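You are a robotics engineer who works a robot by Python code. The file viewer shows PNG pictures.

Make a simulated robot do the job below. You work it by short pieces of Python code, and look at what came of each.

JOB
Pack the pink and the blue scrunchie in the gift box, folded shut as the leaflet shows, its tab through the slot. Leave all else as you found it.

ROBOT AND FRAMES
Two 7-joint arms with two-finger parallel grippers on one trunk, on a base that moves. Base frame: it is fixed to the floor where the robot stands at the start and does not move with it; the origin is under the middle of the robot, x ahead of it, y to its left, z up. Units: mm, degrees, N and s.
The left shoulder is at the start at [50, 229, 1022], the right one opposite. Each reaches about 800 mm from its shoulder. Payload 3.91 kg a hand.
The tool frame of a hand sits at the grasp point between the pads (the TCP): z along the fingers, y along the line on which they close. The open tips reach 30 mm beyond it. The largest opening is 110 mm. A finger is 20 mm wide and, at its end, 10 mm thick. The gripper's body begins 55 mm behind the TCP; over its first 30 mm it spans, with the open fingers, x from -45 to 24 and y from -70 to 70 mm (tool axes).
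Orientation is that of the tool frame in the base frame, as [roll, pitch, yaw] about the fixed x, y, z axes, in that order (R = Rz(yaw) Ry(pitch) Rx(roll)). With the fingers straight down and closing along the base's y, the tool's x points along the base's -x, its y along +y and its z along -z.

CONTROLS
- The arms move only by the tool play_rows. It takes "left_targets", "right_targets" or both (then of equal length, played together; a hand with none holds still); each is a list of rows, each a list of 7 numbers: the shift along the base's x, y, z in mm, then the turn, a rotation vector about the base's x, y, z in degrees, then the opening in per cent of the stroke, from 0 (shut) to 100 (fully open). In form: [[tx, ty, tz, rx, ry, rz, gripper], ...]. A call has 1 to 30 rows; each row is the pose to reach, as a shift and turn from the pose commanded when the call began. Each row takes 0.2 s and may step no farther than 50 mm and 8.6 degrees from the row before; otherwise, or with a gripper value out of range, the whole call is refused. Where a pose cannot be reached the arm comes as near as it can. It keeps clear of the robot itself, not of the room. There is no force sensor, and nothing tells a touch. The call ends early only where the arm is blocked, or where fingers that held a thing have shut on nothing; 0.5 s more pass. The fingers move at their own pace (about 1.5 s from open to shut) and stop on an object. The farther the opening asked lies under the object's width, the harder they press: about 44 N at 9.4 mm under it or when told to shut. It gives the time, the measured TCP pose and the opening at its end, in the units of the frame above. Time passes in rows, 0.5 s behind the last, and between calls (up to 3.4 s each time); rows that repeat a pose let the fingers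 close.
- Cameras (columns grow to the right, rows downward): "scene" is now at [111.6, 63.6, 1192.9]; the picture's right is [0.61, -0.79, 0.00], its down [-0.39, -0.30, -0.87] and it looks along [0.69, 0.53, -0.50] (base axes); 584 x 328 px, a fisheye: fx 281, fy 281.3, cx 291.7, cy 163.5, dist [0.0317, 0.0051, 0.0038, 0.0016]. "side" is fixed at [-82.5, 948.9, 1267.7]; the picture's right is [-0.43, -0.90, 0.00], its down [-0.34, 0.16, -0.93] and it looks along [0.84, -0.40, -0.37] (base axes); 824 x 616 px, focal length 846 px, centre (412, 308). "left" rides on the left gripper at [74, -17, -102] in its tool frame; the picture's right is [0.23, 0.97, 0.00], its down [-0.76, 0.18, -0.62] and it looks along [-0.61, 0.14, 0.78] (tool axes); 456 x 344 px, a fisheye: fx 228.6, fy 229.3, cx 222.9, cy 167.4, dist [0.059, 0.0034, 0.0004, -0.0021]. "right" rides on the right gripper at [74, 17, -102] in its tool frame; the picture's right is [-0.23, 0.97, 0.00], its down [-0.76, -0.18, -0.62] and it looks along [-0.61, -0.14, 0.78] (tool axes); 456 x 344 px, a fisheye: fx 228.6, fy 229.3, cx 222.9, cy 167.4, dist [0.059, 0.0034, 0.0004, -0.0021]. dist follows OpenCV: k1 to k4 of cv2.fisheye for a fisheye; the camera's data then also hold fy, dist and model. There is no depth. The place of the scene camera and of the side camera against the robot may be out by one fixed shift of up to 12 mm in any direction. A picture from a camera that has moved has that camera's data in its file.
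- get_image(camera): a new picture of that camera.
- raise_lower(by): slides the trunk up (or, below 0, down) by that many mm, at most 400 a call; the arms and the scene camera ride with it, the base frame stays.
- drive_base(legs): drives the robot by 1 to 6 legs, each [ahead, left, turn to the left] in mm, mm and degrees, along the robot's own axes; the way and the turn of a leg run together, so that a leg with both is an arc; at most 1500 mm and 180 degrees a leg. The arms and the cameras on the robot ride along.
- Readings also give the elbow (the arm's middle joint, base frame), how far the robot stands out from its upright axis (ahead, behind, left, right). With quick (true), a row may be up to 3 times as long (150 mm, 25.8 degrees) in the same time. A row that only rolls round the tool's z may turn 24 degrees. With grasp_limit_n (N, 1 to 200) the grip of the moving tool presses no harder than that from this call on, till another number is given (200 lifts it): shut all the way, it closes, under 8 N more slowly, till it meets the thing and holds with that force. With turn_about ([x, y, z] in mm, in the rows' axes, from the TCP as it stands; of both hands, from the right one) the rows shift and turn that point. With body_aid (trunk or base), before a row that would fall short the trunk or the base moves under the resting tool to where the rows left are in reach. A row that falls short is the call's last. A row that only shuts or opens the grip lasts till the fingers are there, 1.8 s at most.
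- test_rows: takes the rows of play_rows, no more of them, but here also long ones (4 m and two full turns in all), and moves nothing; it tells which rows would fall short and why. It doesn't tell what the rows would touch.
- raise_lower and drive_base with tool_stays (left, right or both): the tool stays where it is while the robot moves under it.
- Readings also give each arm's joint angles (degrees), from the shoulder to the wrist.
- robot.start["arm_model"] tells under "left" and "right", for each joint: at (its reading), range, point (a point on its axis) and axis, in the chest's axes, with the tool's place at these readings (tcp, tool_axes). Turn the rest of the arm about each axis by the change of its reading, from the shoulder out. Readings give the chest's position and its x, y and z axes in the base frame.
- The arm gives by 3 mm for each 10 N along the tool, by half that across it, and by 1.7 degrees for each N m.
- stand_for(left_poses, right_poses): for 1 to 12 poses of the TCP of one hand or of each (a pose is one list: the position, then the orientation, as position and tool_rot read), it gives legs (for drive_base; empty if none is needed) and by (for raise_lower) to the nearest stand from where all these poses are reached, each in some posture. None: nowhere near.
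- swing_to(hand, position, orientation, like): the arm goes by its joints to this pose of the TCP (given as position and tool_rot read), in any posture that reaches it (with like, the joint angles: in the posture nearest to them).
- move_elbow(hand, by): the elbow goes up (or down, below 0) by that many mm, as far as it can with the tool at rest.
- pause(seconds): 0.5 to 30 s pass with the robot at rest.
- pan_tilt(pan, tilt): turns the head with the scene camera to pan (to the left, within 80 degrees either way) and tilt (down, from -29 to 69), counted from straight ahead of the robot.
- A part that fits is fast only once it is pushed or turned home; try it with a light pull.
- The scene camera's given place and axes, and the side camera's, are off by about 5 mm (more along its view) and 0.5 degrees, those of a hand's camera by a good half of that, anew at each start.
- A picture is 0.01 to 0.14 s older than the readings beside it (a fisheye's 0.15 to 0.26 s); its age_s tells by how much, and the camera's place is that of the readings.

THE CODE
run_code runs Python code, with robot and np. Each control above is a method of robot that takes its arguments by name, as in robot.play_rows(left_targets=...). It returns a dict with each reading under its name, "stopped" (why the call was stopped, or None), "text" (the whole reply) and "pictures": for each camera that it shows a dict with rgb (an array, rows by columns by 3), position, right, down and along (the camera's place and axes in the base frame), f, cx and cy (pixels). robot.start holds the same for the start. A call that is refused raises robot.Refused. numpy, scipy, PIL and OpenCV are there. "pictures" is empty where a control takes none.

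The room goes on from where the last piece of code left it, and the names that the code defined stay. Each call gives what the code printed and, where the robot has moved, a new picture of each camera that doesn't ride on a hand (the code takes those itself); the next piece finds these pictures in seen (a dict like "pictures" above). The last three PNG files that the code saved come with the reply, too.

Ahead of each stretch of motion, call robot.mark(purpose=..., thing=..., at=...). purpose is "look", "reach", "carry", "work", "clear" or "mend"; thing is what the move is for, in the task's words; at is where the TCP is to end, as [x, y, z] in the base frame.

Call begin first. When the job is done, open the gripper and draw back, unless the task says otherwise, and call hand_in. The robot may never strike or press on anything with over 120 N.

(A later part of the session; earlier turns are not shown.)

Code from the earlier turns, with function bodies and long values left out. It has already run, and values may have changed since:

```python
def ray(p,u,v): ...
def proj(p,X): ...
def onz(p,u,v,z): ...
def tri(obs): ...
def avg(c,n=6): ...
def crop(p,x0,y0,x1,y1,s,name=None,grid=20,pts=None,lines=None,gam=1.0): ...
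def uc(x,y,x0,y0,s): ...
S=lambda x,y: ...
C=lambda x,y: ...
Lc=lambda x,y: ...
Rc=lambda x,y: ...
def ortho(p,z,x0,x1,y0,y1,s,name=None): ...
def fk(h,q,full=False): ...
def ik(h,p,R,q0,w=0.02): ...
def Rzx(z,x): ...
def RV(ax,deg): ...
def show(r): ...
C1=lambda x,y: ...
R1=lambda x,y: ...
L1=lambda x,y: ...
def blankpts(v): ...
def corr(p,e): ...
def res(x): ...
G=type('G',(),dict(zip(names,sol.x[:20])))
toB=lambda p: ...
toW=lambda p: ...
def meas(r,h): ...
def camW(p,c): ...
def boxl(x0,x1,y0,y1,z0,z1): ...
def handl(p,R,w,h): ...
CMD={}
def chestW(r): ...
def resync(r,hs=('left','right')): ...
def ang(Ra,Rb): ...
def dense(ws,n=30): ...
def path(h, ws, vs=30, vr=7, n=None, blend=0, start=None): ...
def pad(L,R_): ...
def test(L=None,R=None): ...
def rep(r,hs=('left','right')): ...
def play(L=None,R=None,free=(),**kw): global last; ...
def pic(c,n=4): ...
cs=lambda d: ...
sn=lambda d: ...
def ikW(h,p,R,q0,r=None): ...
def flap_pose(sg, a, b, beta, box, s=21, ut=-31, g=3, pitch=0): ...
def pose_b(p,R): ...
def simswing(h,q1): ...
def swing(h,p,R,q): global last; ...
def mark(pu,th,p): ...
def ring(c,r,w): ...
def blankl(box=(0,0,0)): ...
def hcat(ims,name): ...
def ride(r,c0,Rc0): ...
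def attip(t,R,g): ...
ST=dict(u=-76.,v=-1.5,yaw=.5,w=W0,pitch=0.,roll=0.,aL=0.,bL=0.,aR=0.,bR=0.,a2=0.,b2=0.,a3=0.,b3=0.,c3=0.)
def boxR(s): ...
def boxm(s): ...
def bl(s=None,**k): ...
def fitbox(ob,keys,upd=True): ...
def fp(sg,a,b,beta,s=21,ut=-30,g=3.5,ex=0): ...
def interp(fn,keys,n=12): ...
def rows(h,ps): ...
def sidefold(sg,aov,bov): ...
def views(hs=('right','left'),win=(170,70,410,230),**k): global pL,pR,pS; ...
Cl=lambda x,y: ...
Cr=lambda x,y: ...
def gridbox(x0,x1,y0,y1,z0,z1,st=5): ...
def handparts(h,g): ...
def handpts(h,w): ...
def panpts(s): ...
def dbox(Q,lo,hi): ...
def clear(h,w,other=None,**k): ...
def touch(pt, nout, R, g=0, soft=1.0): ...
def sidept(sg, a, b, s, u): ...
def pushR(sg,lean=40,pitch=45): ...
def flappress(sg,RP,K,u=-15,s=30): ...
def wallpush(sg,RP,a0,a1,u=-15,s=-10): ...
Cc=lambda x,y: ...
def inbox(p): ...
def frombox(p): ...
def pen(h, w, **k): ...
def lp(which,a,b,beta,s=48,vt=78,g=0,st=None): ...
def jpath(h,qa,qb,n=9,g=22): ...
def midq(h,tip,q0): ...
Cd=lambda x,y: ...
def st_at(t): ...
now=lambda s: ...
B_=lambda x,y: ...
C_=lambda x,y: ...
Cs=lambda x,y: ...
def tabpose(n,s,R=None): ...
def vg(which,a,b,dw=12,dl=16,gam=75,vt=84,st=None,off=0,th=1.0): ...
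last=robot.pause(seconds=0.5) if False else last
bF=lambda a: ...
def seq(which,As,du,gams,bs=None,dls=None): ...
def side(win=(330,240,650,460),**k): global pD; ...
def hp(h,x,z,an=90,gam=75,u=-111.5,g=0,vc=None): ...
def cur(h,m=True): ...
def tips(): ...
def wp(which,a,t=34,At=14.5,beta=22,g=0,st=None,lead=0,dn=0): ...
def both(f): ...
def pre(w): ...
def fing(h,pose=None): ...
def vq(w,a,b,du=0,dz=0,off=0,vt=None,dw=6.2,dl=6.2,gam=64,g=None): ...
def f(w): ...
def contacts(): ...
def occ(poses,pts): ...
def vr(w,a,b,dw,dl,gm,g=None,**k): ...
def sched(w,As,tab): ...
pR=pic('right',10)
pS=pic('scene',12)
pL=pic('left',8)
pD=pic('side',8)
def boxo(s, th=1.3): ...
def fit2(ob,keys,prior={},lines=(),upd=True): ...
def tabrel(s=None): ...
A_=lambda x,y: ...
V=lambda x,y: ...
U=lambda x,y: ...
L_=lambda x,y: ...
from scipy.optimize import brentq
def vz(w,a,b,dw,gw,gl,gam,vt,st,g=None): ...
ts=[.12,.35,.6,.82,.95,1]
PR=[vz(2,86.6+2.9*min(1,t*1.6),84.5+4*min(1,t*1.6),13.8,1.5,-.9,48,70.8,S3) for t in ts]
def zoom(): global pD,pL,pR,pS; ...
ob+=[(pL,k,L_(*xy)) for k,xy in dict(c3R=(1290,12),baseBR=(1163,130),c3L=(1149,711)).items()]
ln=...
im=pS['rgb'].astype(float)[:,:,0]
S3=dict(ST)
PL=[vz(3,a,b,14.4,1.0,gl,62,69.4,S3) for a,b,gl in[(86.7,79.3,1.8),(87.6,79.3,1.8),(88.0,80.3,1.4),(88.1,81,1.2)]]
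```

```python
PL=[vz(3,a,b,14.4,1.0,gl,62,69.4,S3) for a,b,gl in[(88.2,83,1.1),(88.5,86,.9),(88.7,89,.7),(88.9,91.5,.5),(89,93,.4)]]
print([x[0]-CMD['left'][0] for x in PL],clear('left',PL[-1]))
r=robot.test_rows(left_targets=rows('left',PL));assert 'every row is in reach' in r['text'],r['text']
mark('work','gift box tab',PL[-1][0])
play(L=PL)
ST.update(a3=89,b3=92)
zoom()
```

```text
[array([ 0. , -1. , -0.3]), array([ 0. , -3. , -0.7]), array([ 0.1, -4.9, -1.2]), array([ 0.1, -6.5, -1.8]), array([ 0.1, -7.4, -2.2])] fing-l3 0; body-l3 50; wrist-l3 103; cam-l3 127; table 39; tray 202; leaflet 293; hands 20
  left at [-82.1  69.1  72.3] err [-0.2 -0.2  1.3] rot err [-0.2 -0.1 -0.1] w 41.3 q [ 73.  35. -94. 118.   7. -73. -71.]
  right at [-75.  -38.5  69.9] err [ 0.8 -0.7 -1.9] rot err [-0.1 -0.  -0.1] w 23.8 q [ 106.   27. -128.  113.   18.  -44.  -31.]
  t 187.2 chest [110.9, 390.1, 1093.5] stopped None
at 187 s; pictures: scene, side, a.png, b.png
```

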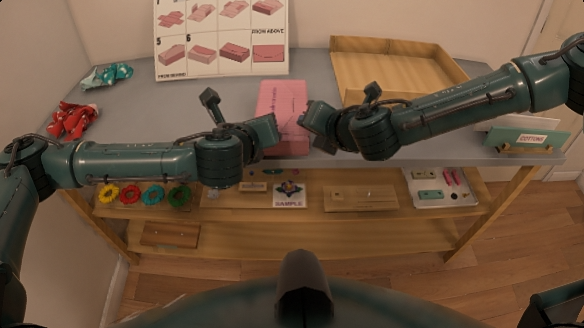

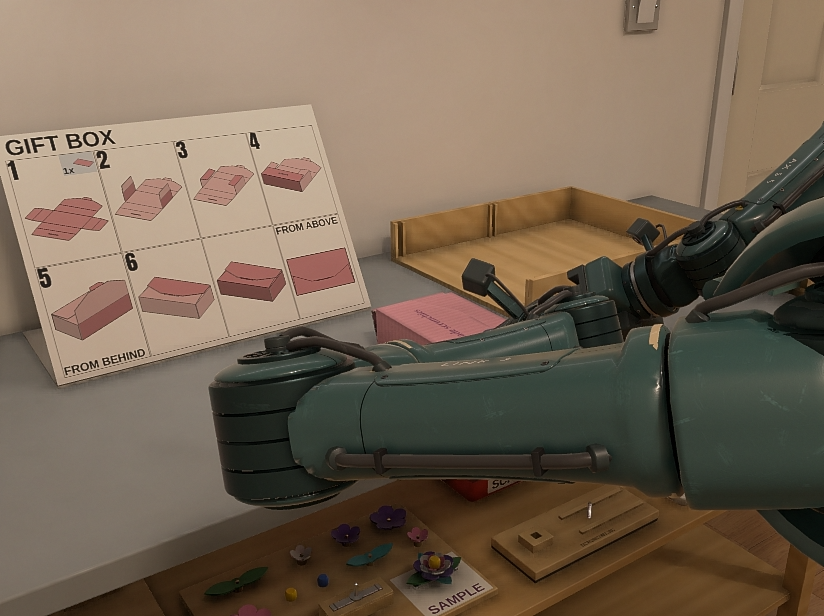

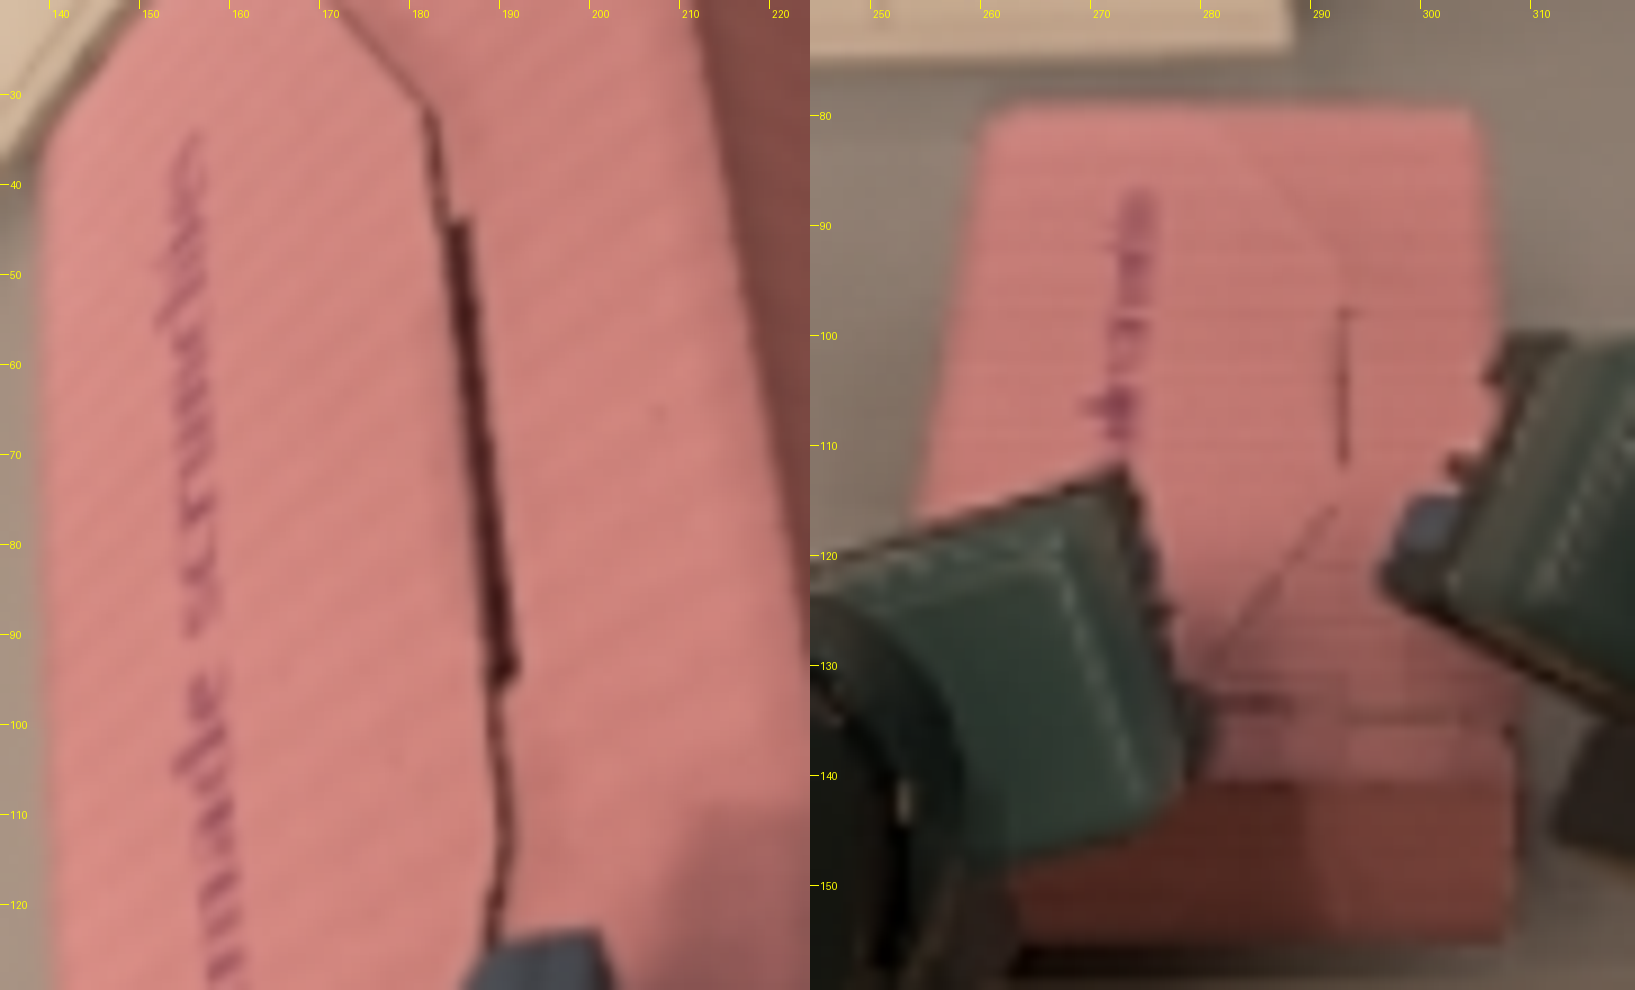

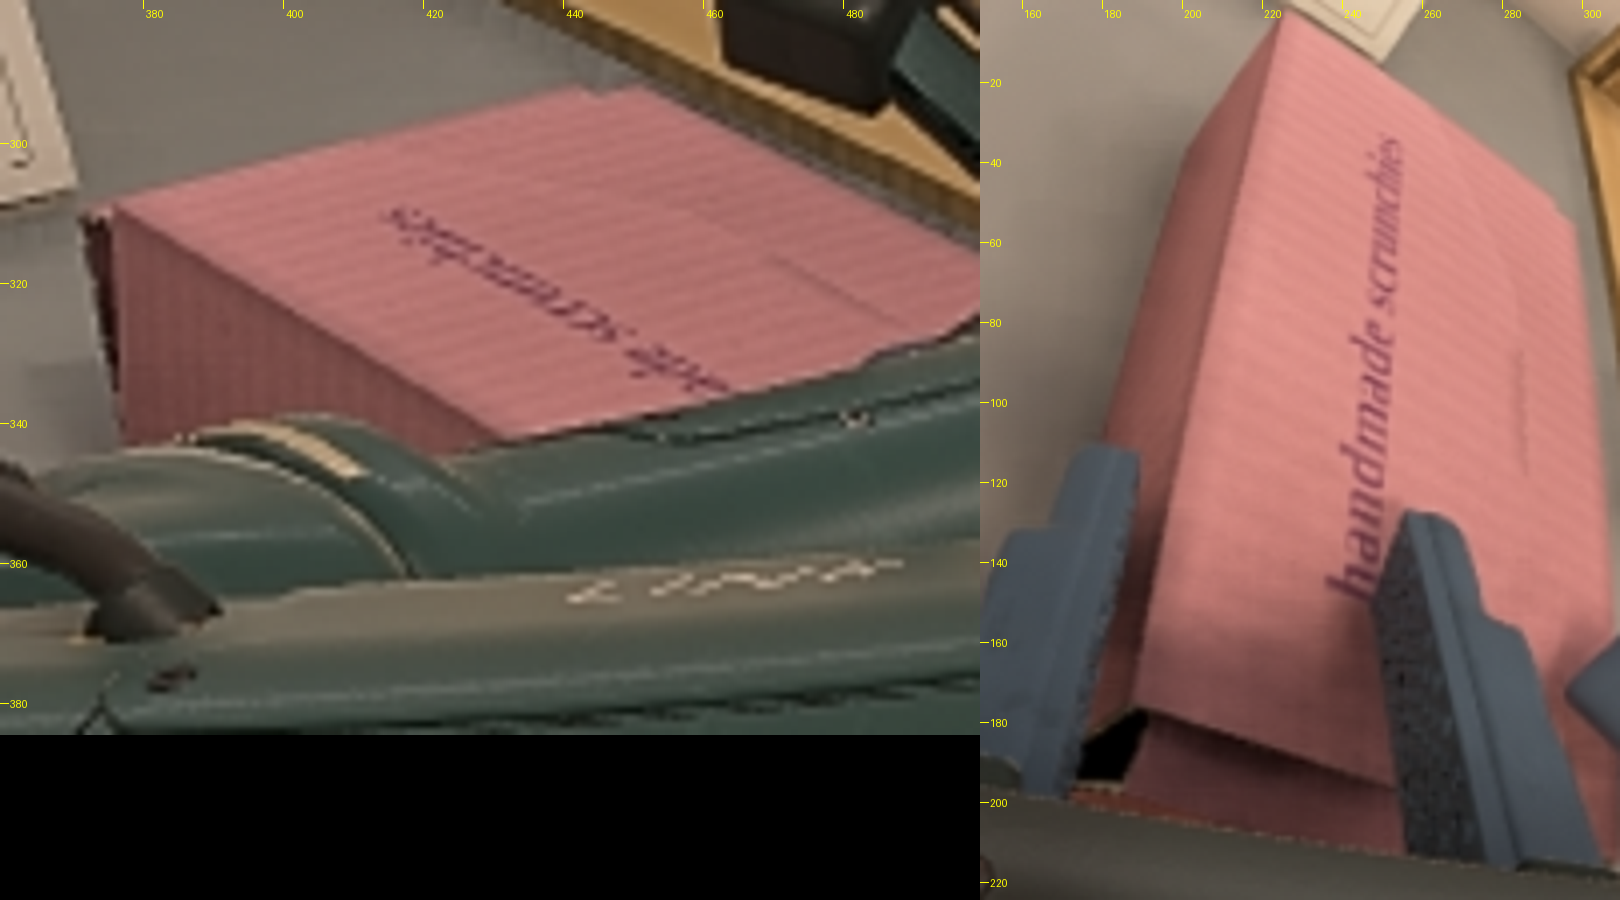

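```python
cR=CMD['right'];cL=CMD['left']
sh=lambda c,d:[c[0]+np.array(d,float),c[1],c[2]]
PL=[sh(cL,[0,0,-.8]),sh(cL,[0,0,-1.5])]
PR=[sh(cR,d) for d in[(0,0,.8),(0,-.3,2),(0,-1.3,3.2),(0,-3,4.5),(0,-5,6),(0,-7,7)]]
mark('work','gift box tab',PL[-1][0])
play(L=PL,R=PR)
zoom()
```

```text
left at [-81.6  67.7  71.6] err [ 0.2 -1.6  2.1] rot err [-0.3 -0.3  0.1] w 41.6 q [ 73.  35. -94. 118.   6. -73. -71.]
  right at [-75.2 -46.   76.8] err [ 0.7 -1.2 -2. ] rot err [0.  0.  0.1] w 23.7 q [ 108.   28. -129.  114.   18.  -43.  -32.]
  t 188.8 chest [110.6, 390.1, 1093.5] stopped None
at 189 s; pictures: scene, side, a.png, b.png
```

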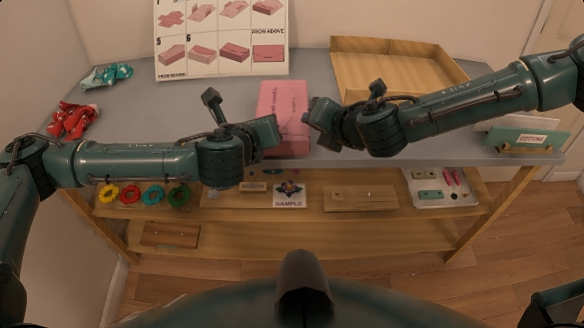

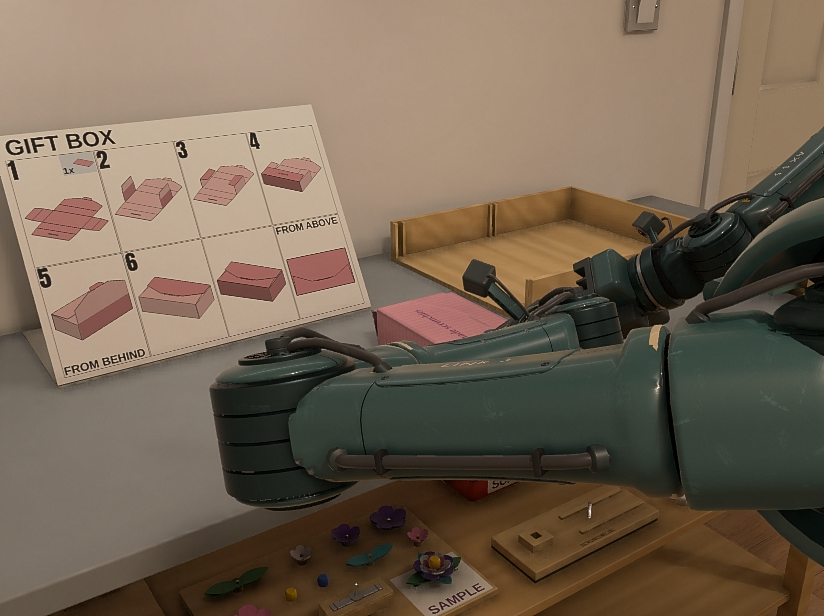

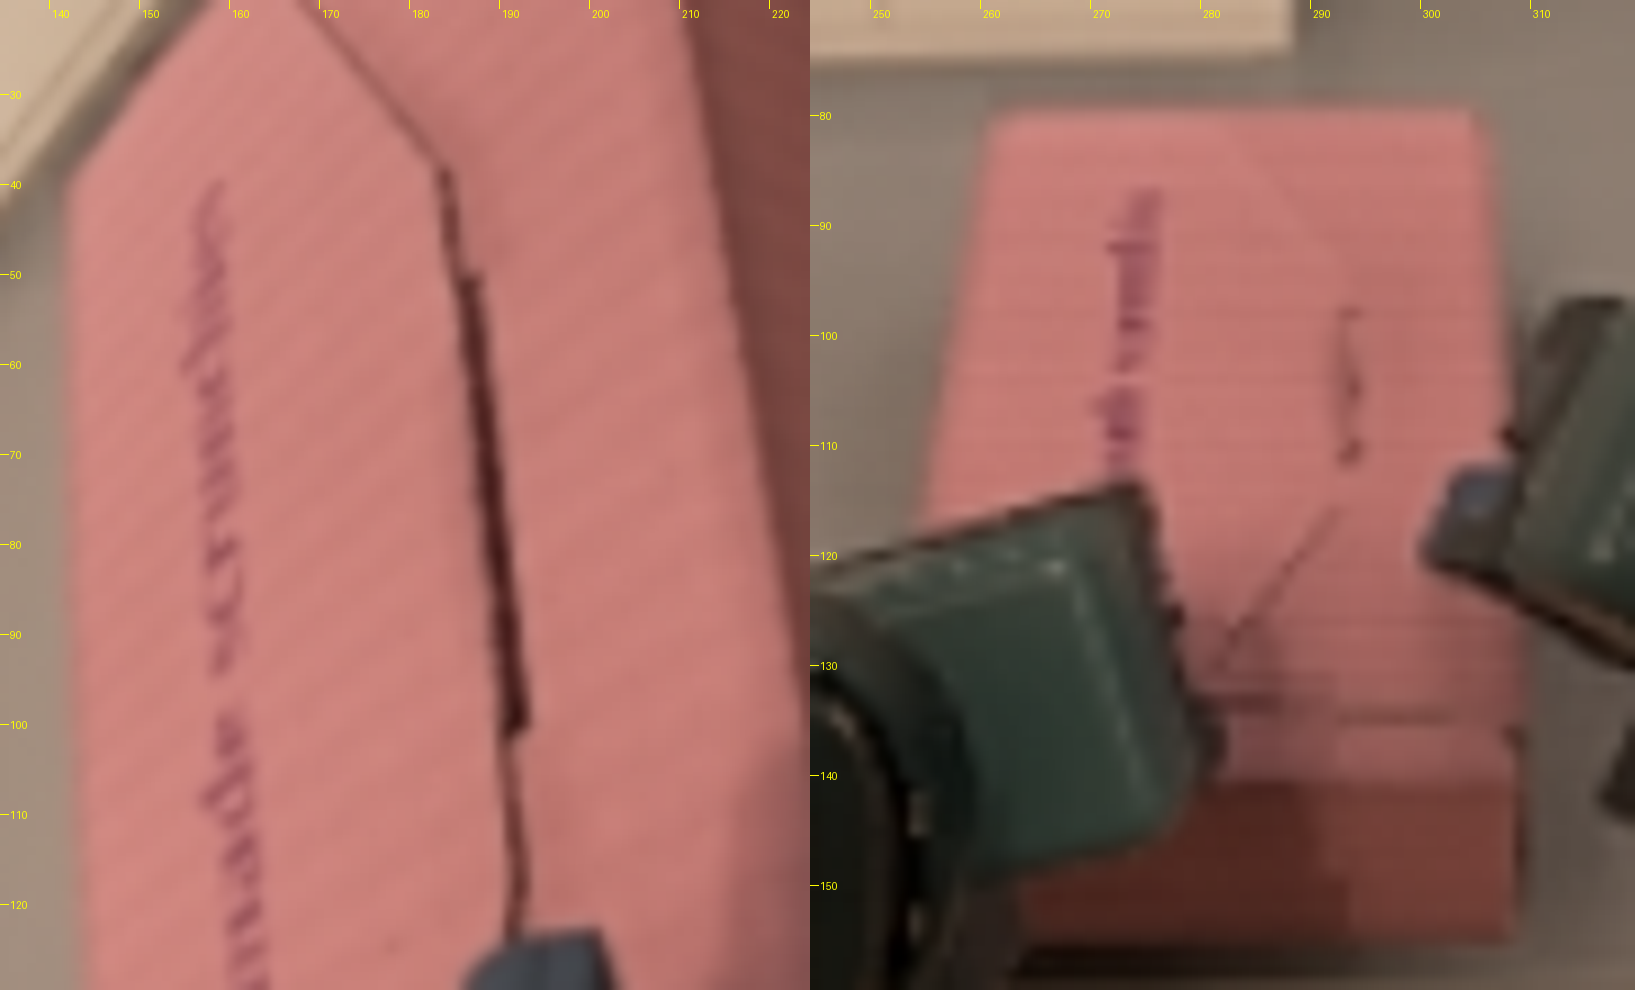

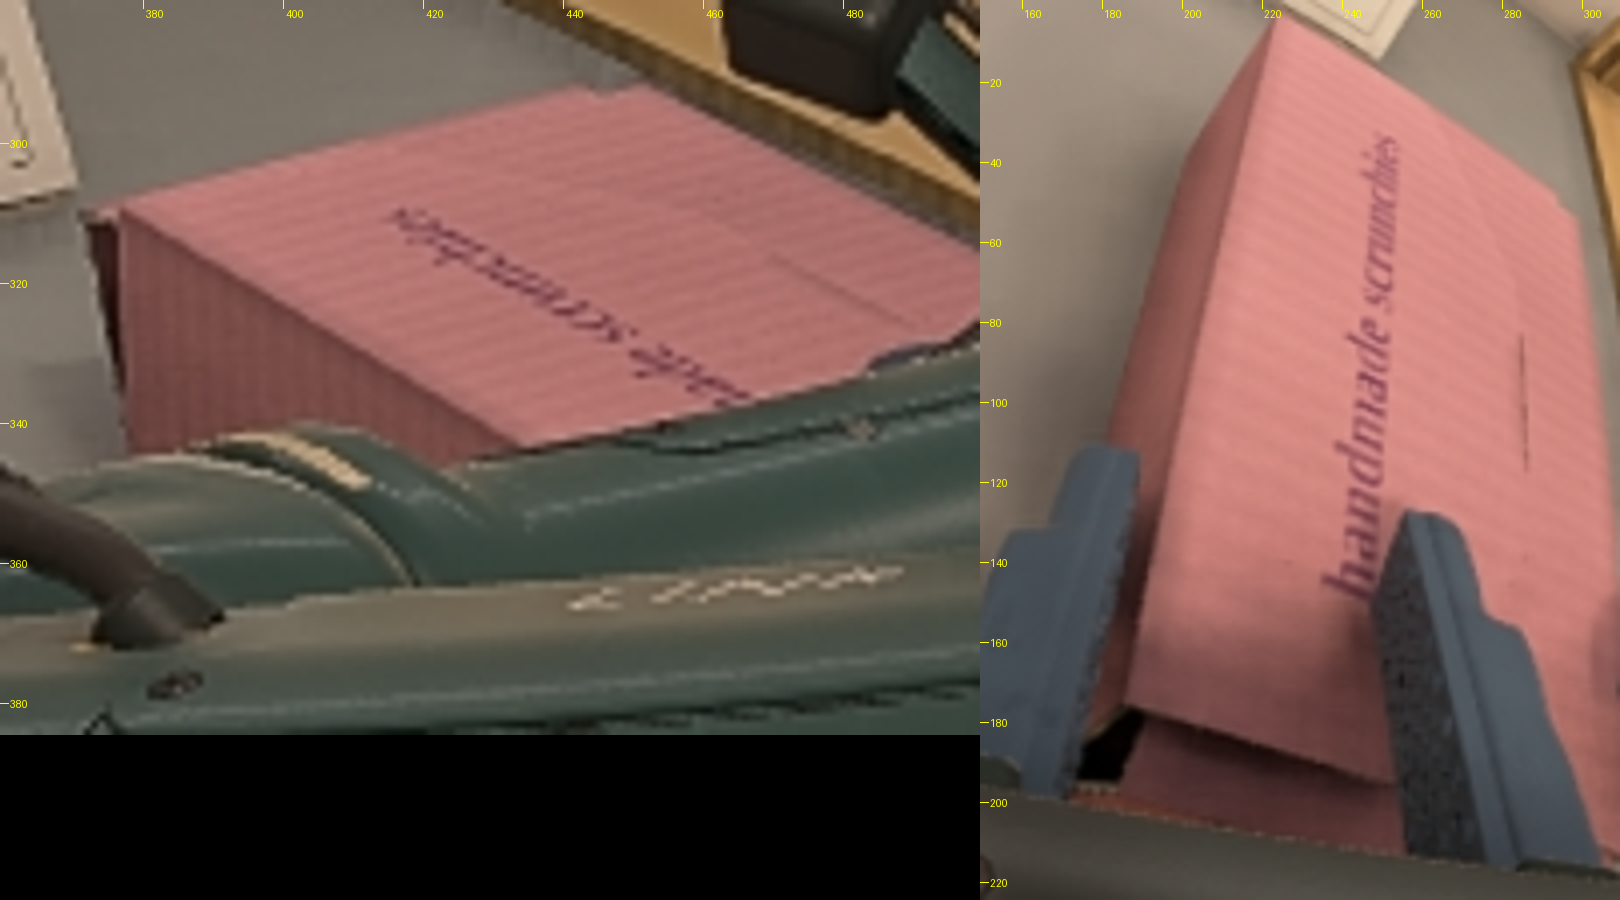

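```python
cL=CMD['left']
PL=[sh(cL,d) for d in[(0,0,1),(0,.3,2.3),(0,1,3.8),(0,2,5.3),(0,3.3,6.5)]]
mark('clear','gift box',PL[-1][0])
play(L=PL)
zoom()
```

```text
left at [-82.2  71.1  75.6] err [-0.3 -1.4 -0.4] rot err [-0.3  0.2 -0. ] w 41.3 q [ 73.  36. -94. 118.   8. -73. -71.]
  right at [-74.8 -45.9  76.7] err [ 1.1 -1.1 -2.1] rot err [0.  0.  0.1] w 23.7 q [ 108.   28. -129.  114.   18.  -43.  -32.]
  t 190.1 chest [111.0, 390.1, 1093.5] stopped None
at 190 s; pictures: scene, side, a.png, b.png
```

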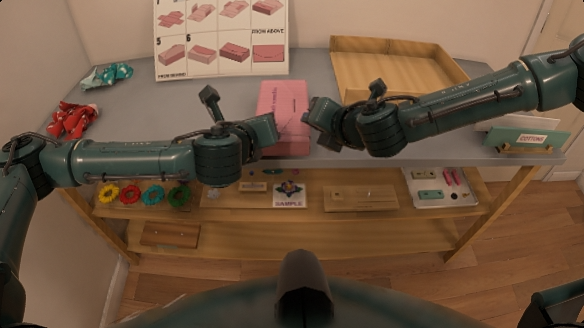

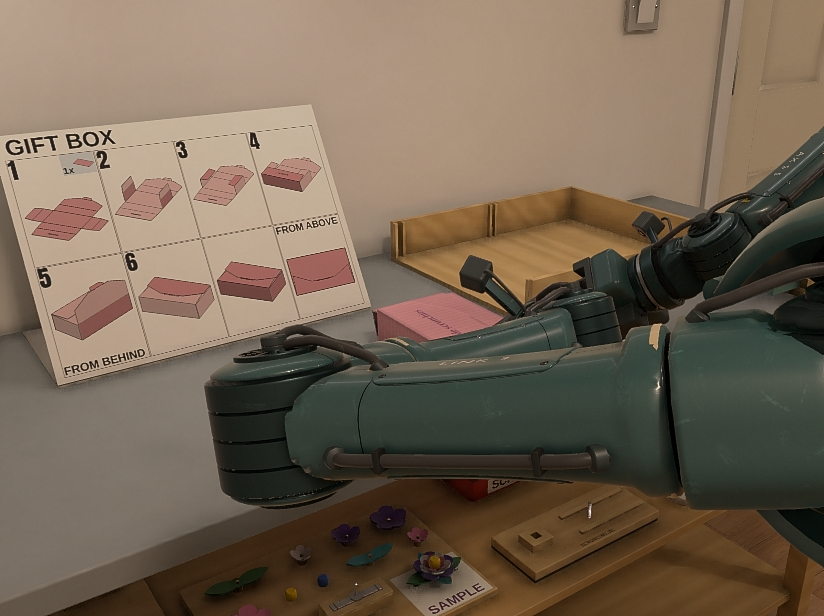

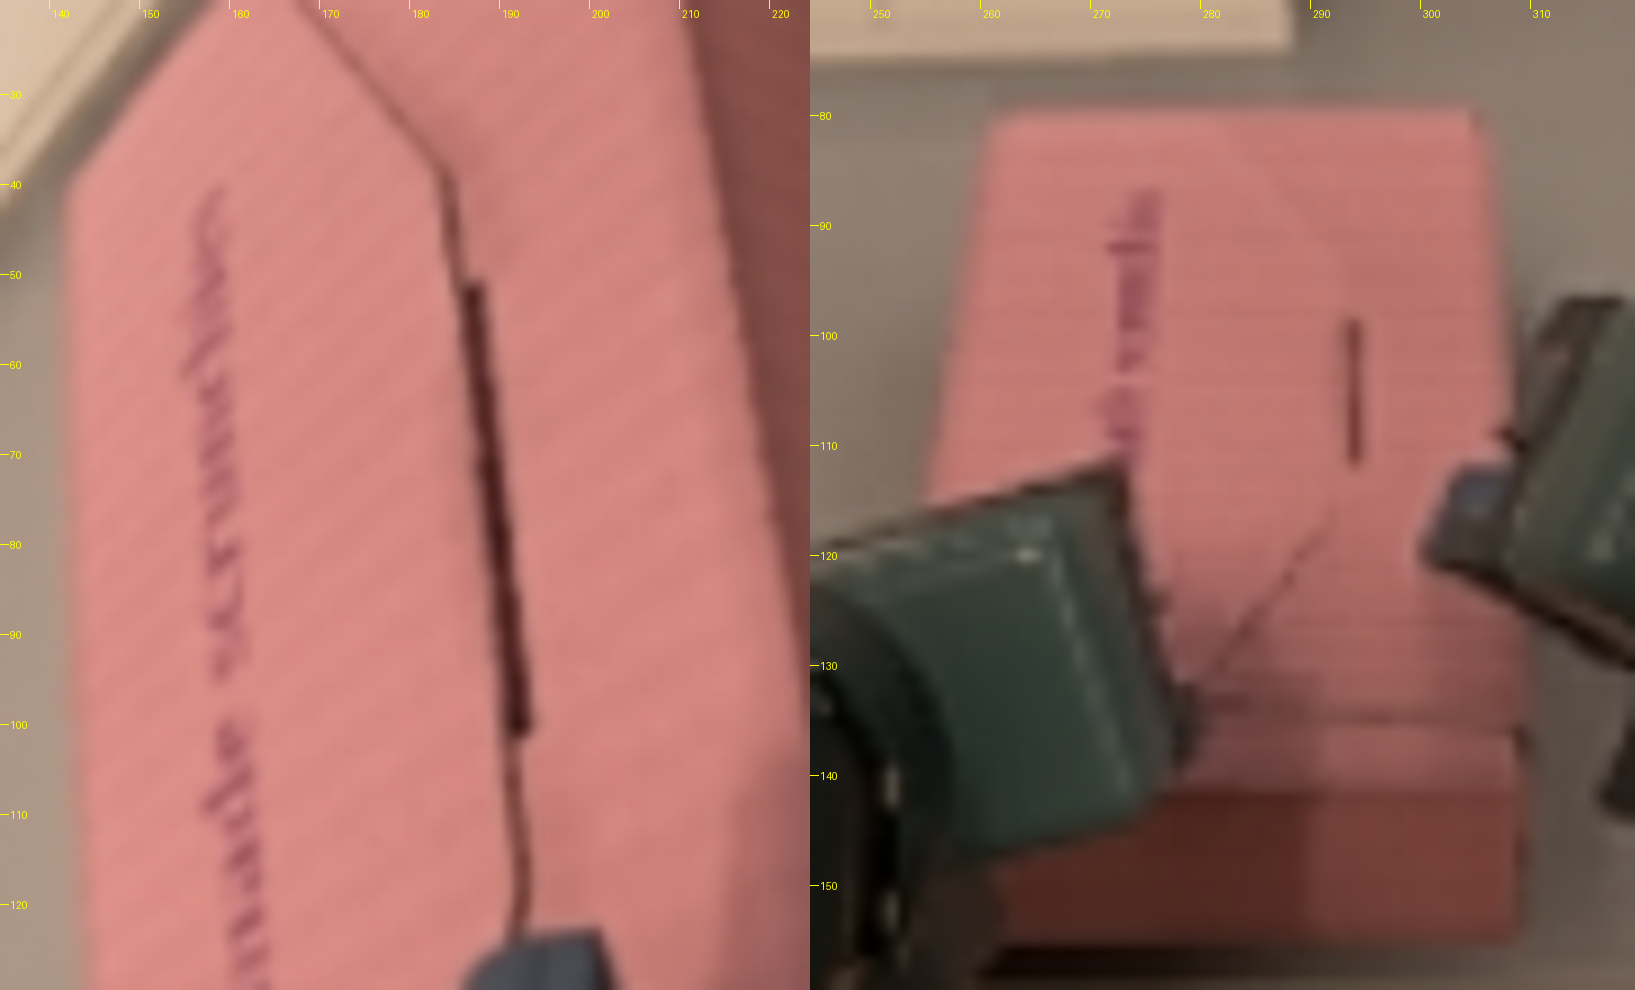

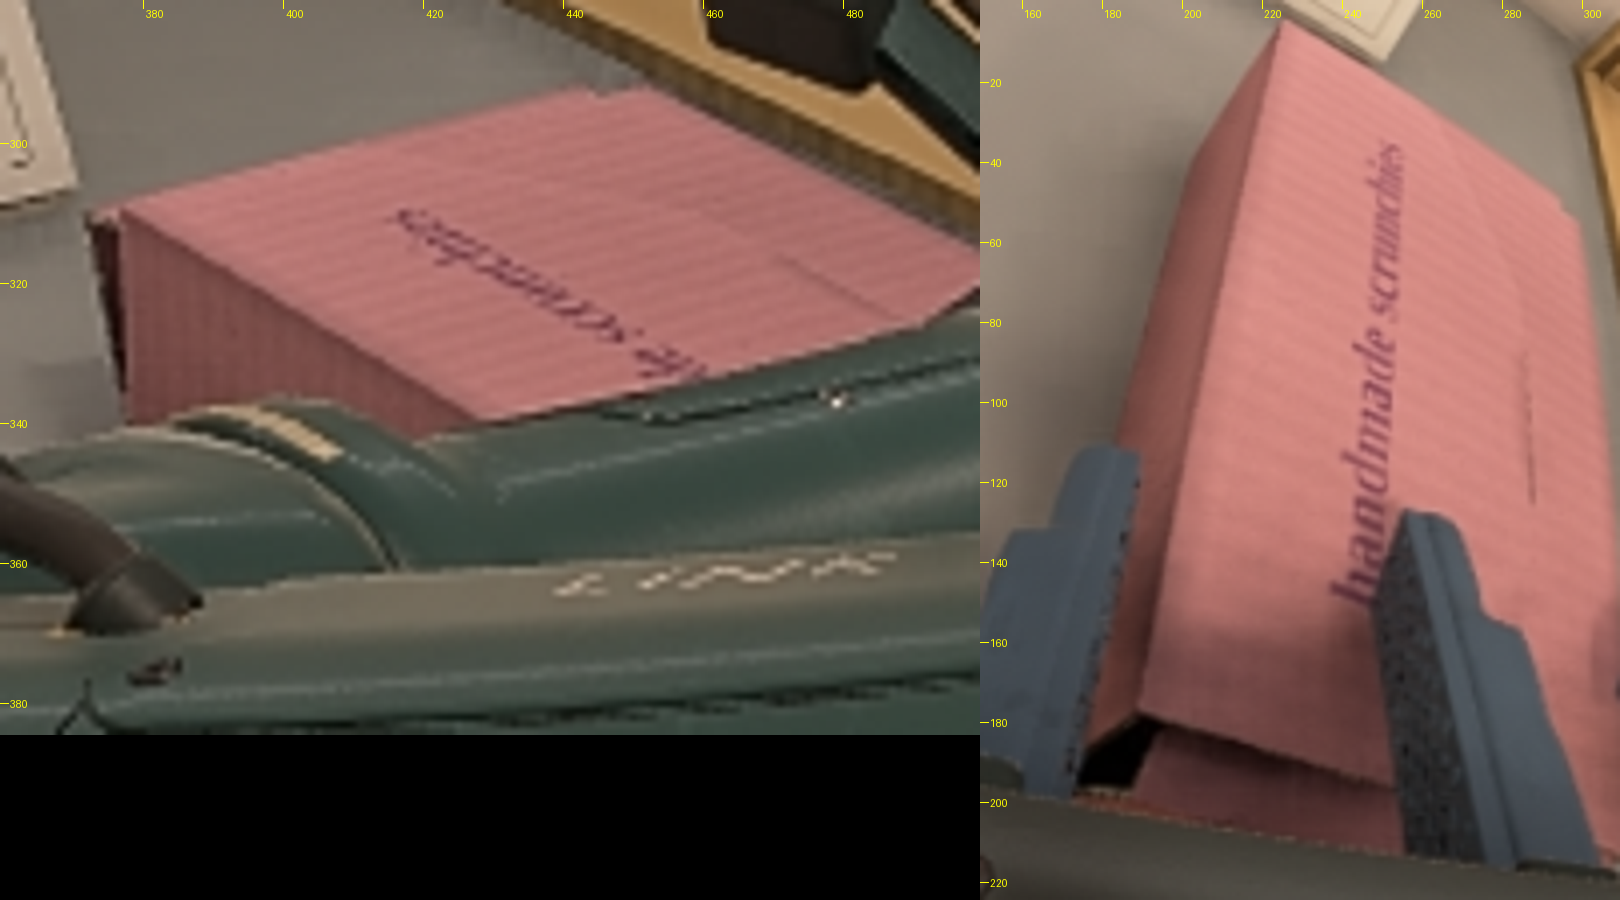

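```python
ob=[(pR,k,A_(*xy)) for k,xy in dict(slotR=(472,282),slotL=(518,739)).items()]
ob+=[(pS,k,V(*xy)) for k,xy in dict(slotR=(1349,318),slotL=(1351,468),c3R=(988,120),c2R=(1485,112),baseFL=(1513,945),LwF=(1522,792)).items()]
ob+=[(pD,k,U(*xy)) for k,xy in dict(c3R=(122,207),c2R=(648,88),RwB=(91,220),RwF=(585,91)).items()]
ob+=[(pL,k,L_(*xy)) for k,xy in dict(c3R=(1284,22),baseBR=(1194,158),c3L=(1141,711),c2R=(1578,218)).items()]
ln=[(pR,'c2L','c2R',A_(682,10)),(pR,'c2L','c2R',A_(805,700)),(pR,'c3L','c3R',A_(68,300)),(pR,'c3L','c3R',A_(82,900)),(pR,'g3L','g3R',A_(450,220)),(pR,'g3L','g3R',A_(518,820))]
ST.update(aL=80,aR=78)
fit2(ob,['u','v','w','yaw','a2','b2','a3','b3','aL','aR'],dict(w=(.9,.4)),ln)
ST.update(bL=173-ST['aL'],bR=173-ST['aR']);print(tabrel())
views(win=(170,40,410,200));side(win=(300,220,620,440))
```

```text
{'u': 10.9, 'v': 23.0, 'w': 0.5, 'yaw': 90.2, 'a2': 91.0, 'b2': 90.7, 'a3': 89.1, 'b3': 89.7, 'aL': 78.6, 'aR': 71.2} [-0.4  2.1 -1.5 -0.1] res [0.3, -0.6, 1.2, 0.3, 0.0, -1.1, -0.2, -0.8, 0.1, 0.7, 0.3, 2.1, 0.0, 0.3, 0.1, -0.0, 0.2, -0.6, -0.6, -1.8, -0.3, -0.4, 0.3, 0.6, -0.2, -0.7, -0.2, 0.1, 0.0, 0.2, 0.4, 0.3, 0.7, 0.9, 0.1, -0.2, -0.0, 0.0, -0.7, -0.1, 0.3, -0.2, -0.0]
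(-0.3, -16.5)
at 190 s; pictures: a.png, b.png, c.png
```

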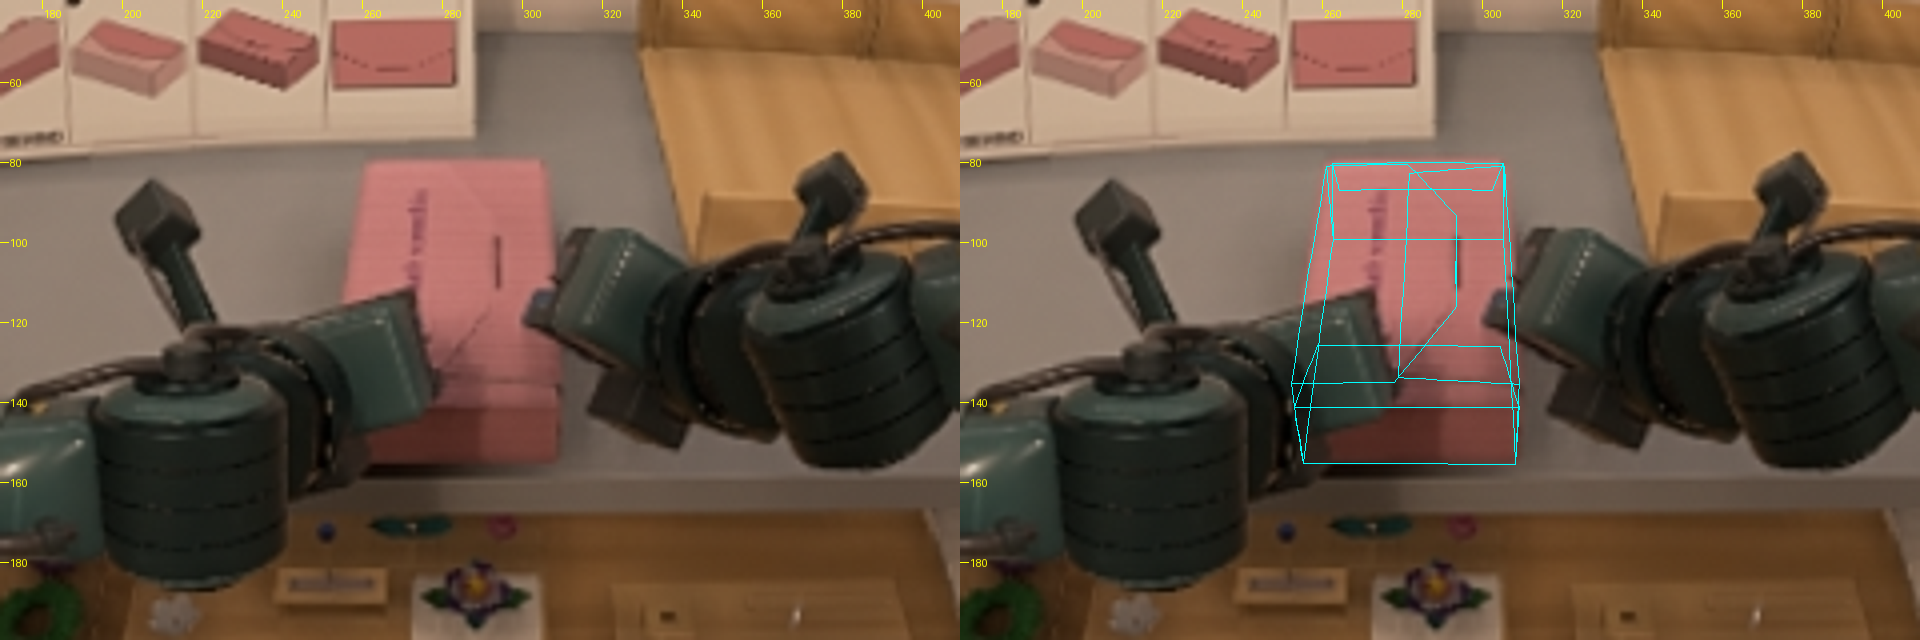

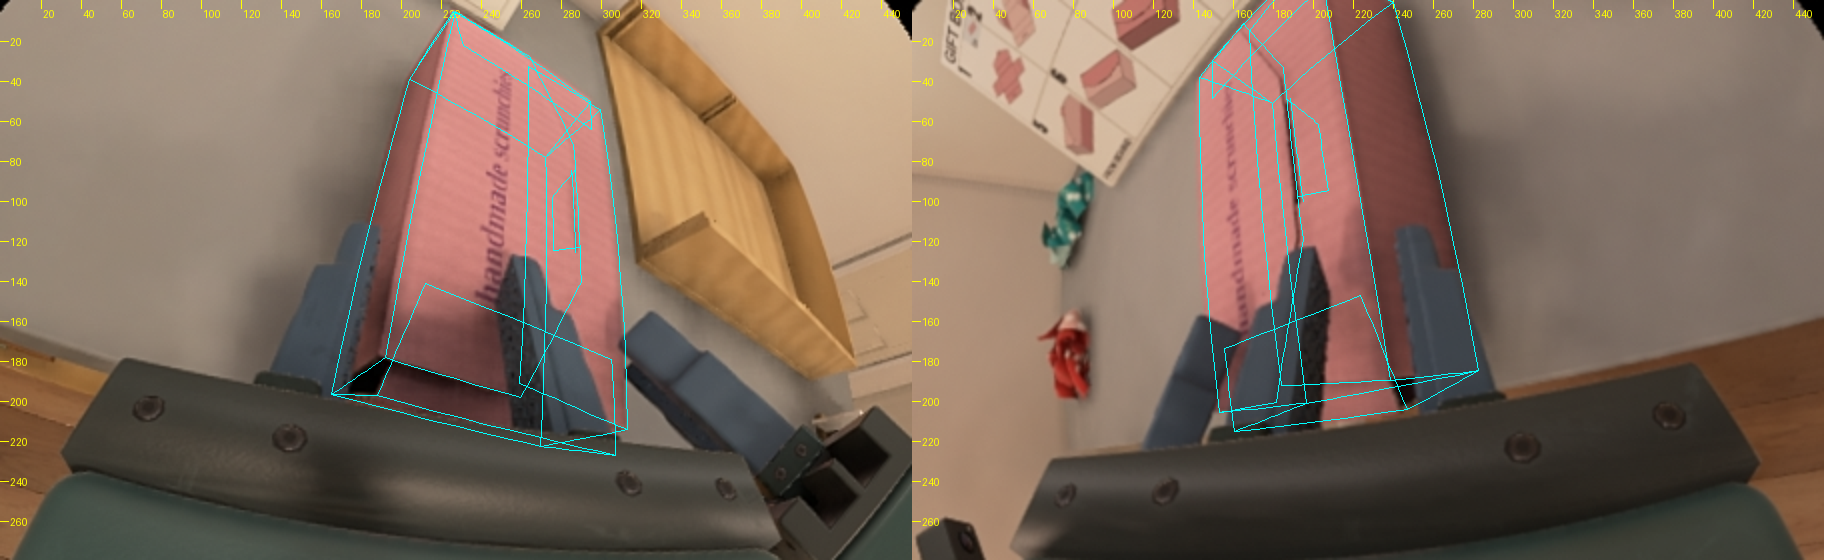

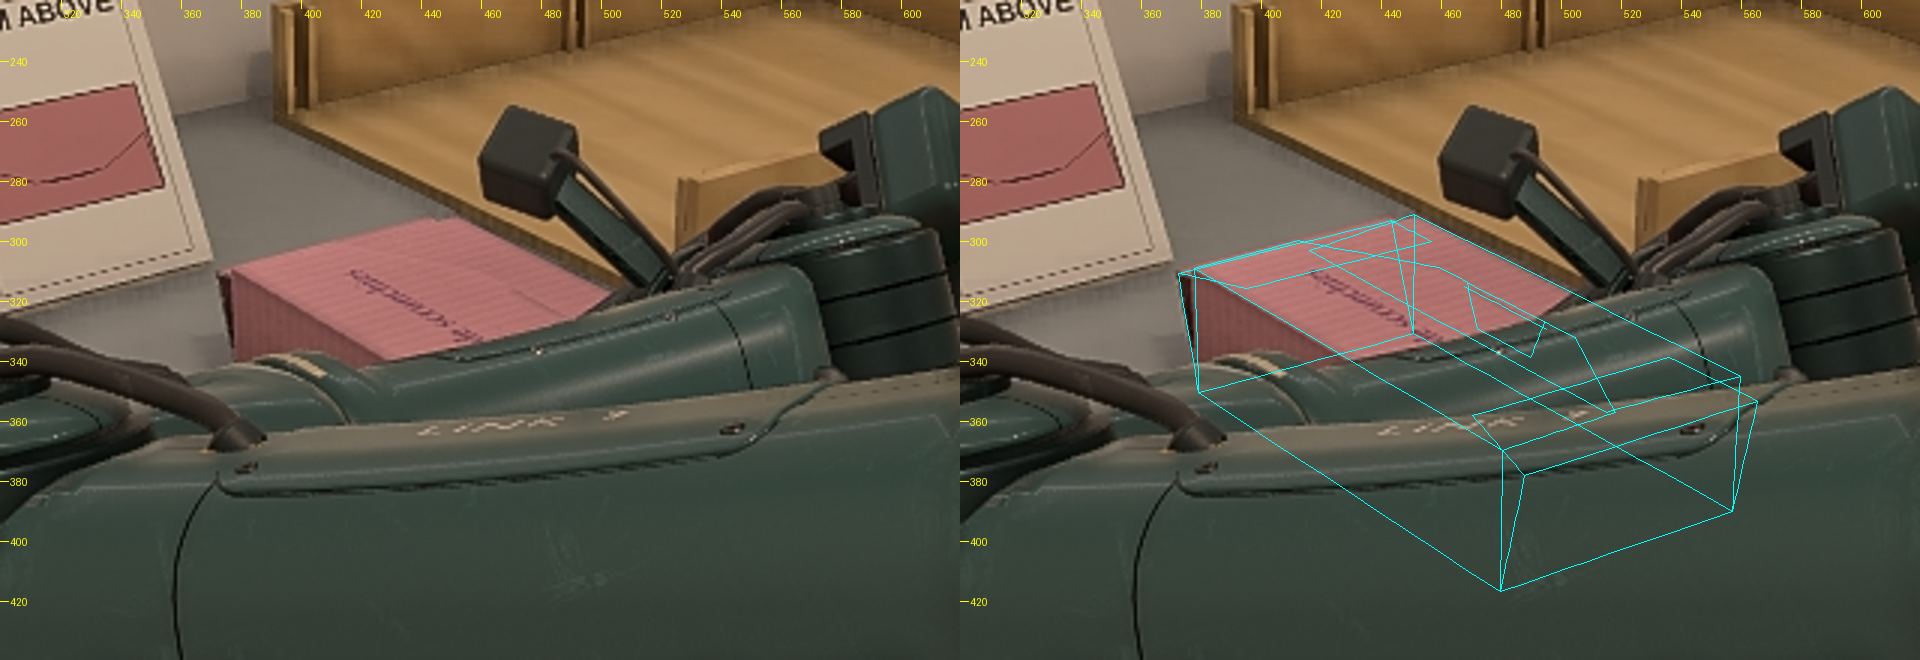

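```python
qL=np.array(last['left_joint angles']);qR=np.array(last['right_joint angles'])
def far(u,w,tau,v=32,g=41.2,zc=17):
    R=Rzx([sn(tau),0,-cs(tau)],[1,0,0]);return [np.array([u,v,w])-R@np.array([-10,0,zc]),R,g]
for tau in(15,20,25,30,35,40):
    w=far(135,50,tau);q,e,el=ikW('left',w[0],w[1],qL);print(tau,w[0],q.round(),round(e,2),el.round(),round(ang(w[1],CMD['left'][1])))
    print('   ',robot.test_rows(left_targets=rows('left',[far(0,100,45),far(135,90,tau),w,far(115,52,tau)]))['text'])
B=boxm(ST);print({k:B[k] for k in['RwF','RwB','c3R','f3R','LwF','LwB','c3L','baseFL']})
```

```text
15 [140.3  32.   69. ] [  85.  -14.  -57.    8.   49.  -65. -159.] 44.31 [-257.  137.  257.] 50
    left hand would fall short: row 2, 3, 4 (row 2: the arm is stretched; short by 43.0 mm and 9.0 degrees; no clear posture reaches the last pose from here; it does with the base 100.0 mm ahead and 0.0 to the left; with body_aid the robot looks for a place from which the rows are in reach)
20 [138.6  32.   69.4] [  85.  -14.  -58.    8.   48.  -63. -158.] 33.2 [-258.  135.  255.] 46
    left hand would fall short: row 2, 3, 4 (row 2: the arm is stretched; short by 34.0 mm and 6.0 degrees; no clear posture reaches the last pose from here; it does with the base 100.0 mm ahead and 0.0 to the left; it does with the tool turned by [4.0, -30.0, 0.0] degrees about the base axes; with body_aid the robot looks for a place from which the rows are in reach)
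25 [136.9  32.   69.6] [  84.  -15.  -59.    8.   47.  -60. -157.] 22.26 [-259.  133.  253.] 41
    left hand would fall short: row 2, 3, 4 (row 2: the arm is stretched; short by 24.0 mm and 3.0 degrees; no clear posture reaches the last pose from here; it does with the base 100.0 mm ahead and 0.0 to the left; it does with the tool turned by [4.0, -30.0, 0.0] degrees about the base axes; with body_aid the robot looks for a place from which the rows are in reach)
30 [135.2  32.   69.7] [  84.  -15.  -60.    8.   46.  -58. -155.] 11.53 [-260.  131.  251.] 37
    left hand would fall short: row 2, 3 (row 2: the arm is stretched; short by 13.0 mm and 1.0 degrees; another posture of the arm reaches the last pose; with body_aid the robot looks for a place from which the rows are in reach)
35 [133.4  32.   69.7] [  83.  -15.  -63.    9.   45.  -56. -152.] 1.13 [-260.  132.  246.] 33
    every row is in reach
40 [131.7  32.   69.5] [  80.   -5.  -74.   30.   45.  -57. -139.] 0.08 [-251.  181.  224.] 29
    every row is in reach
{'RwF': array([128.7, -31.2,  48.3]), 'RwB': array([128.4,  77.4,  48.8]), 'c3R': array([112. ,  79.2,  56.7]), 'f3R': array([112.2,  28.6,  57.5]), 'LwF': array([-100.2,  -31.9,   50. ]), 'LwB': array([-100.5,   76.7,   50.5]), 'c3L': array([-90.5,  78.6,  56.7]), 'baseFL': array([-90.2, -32.7,   0.2])}
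at 190 s; pictures: scene, side
```

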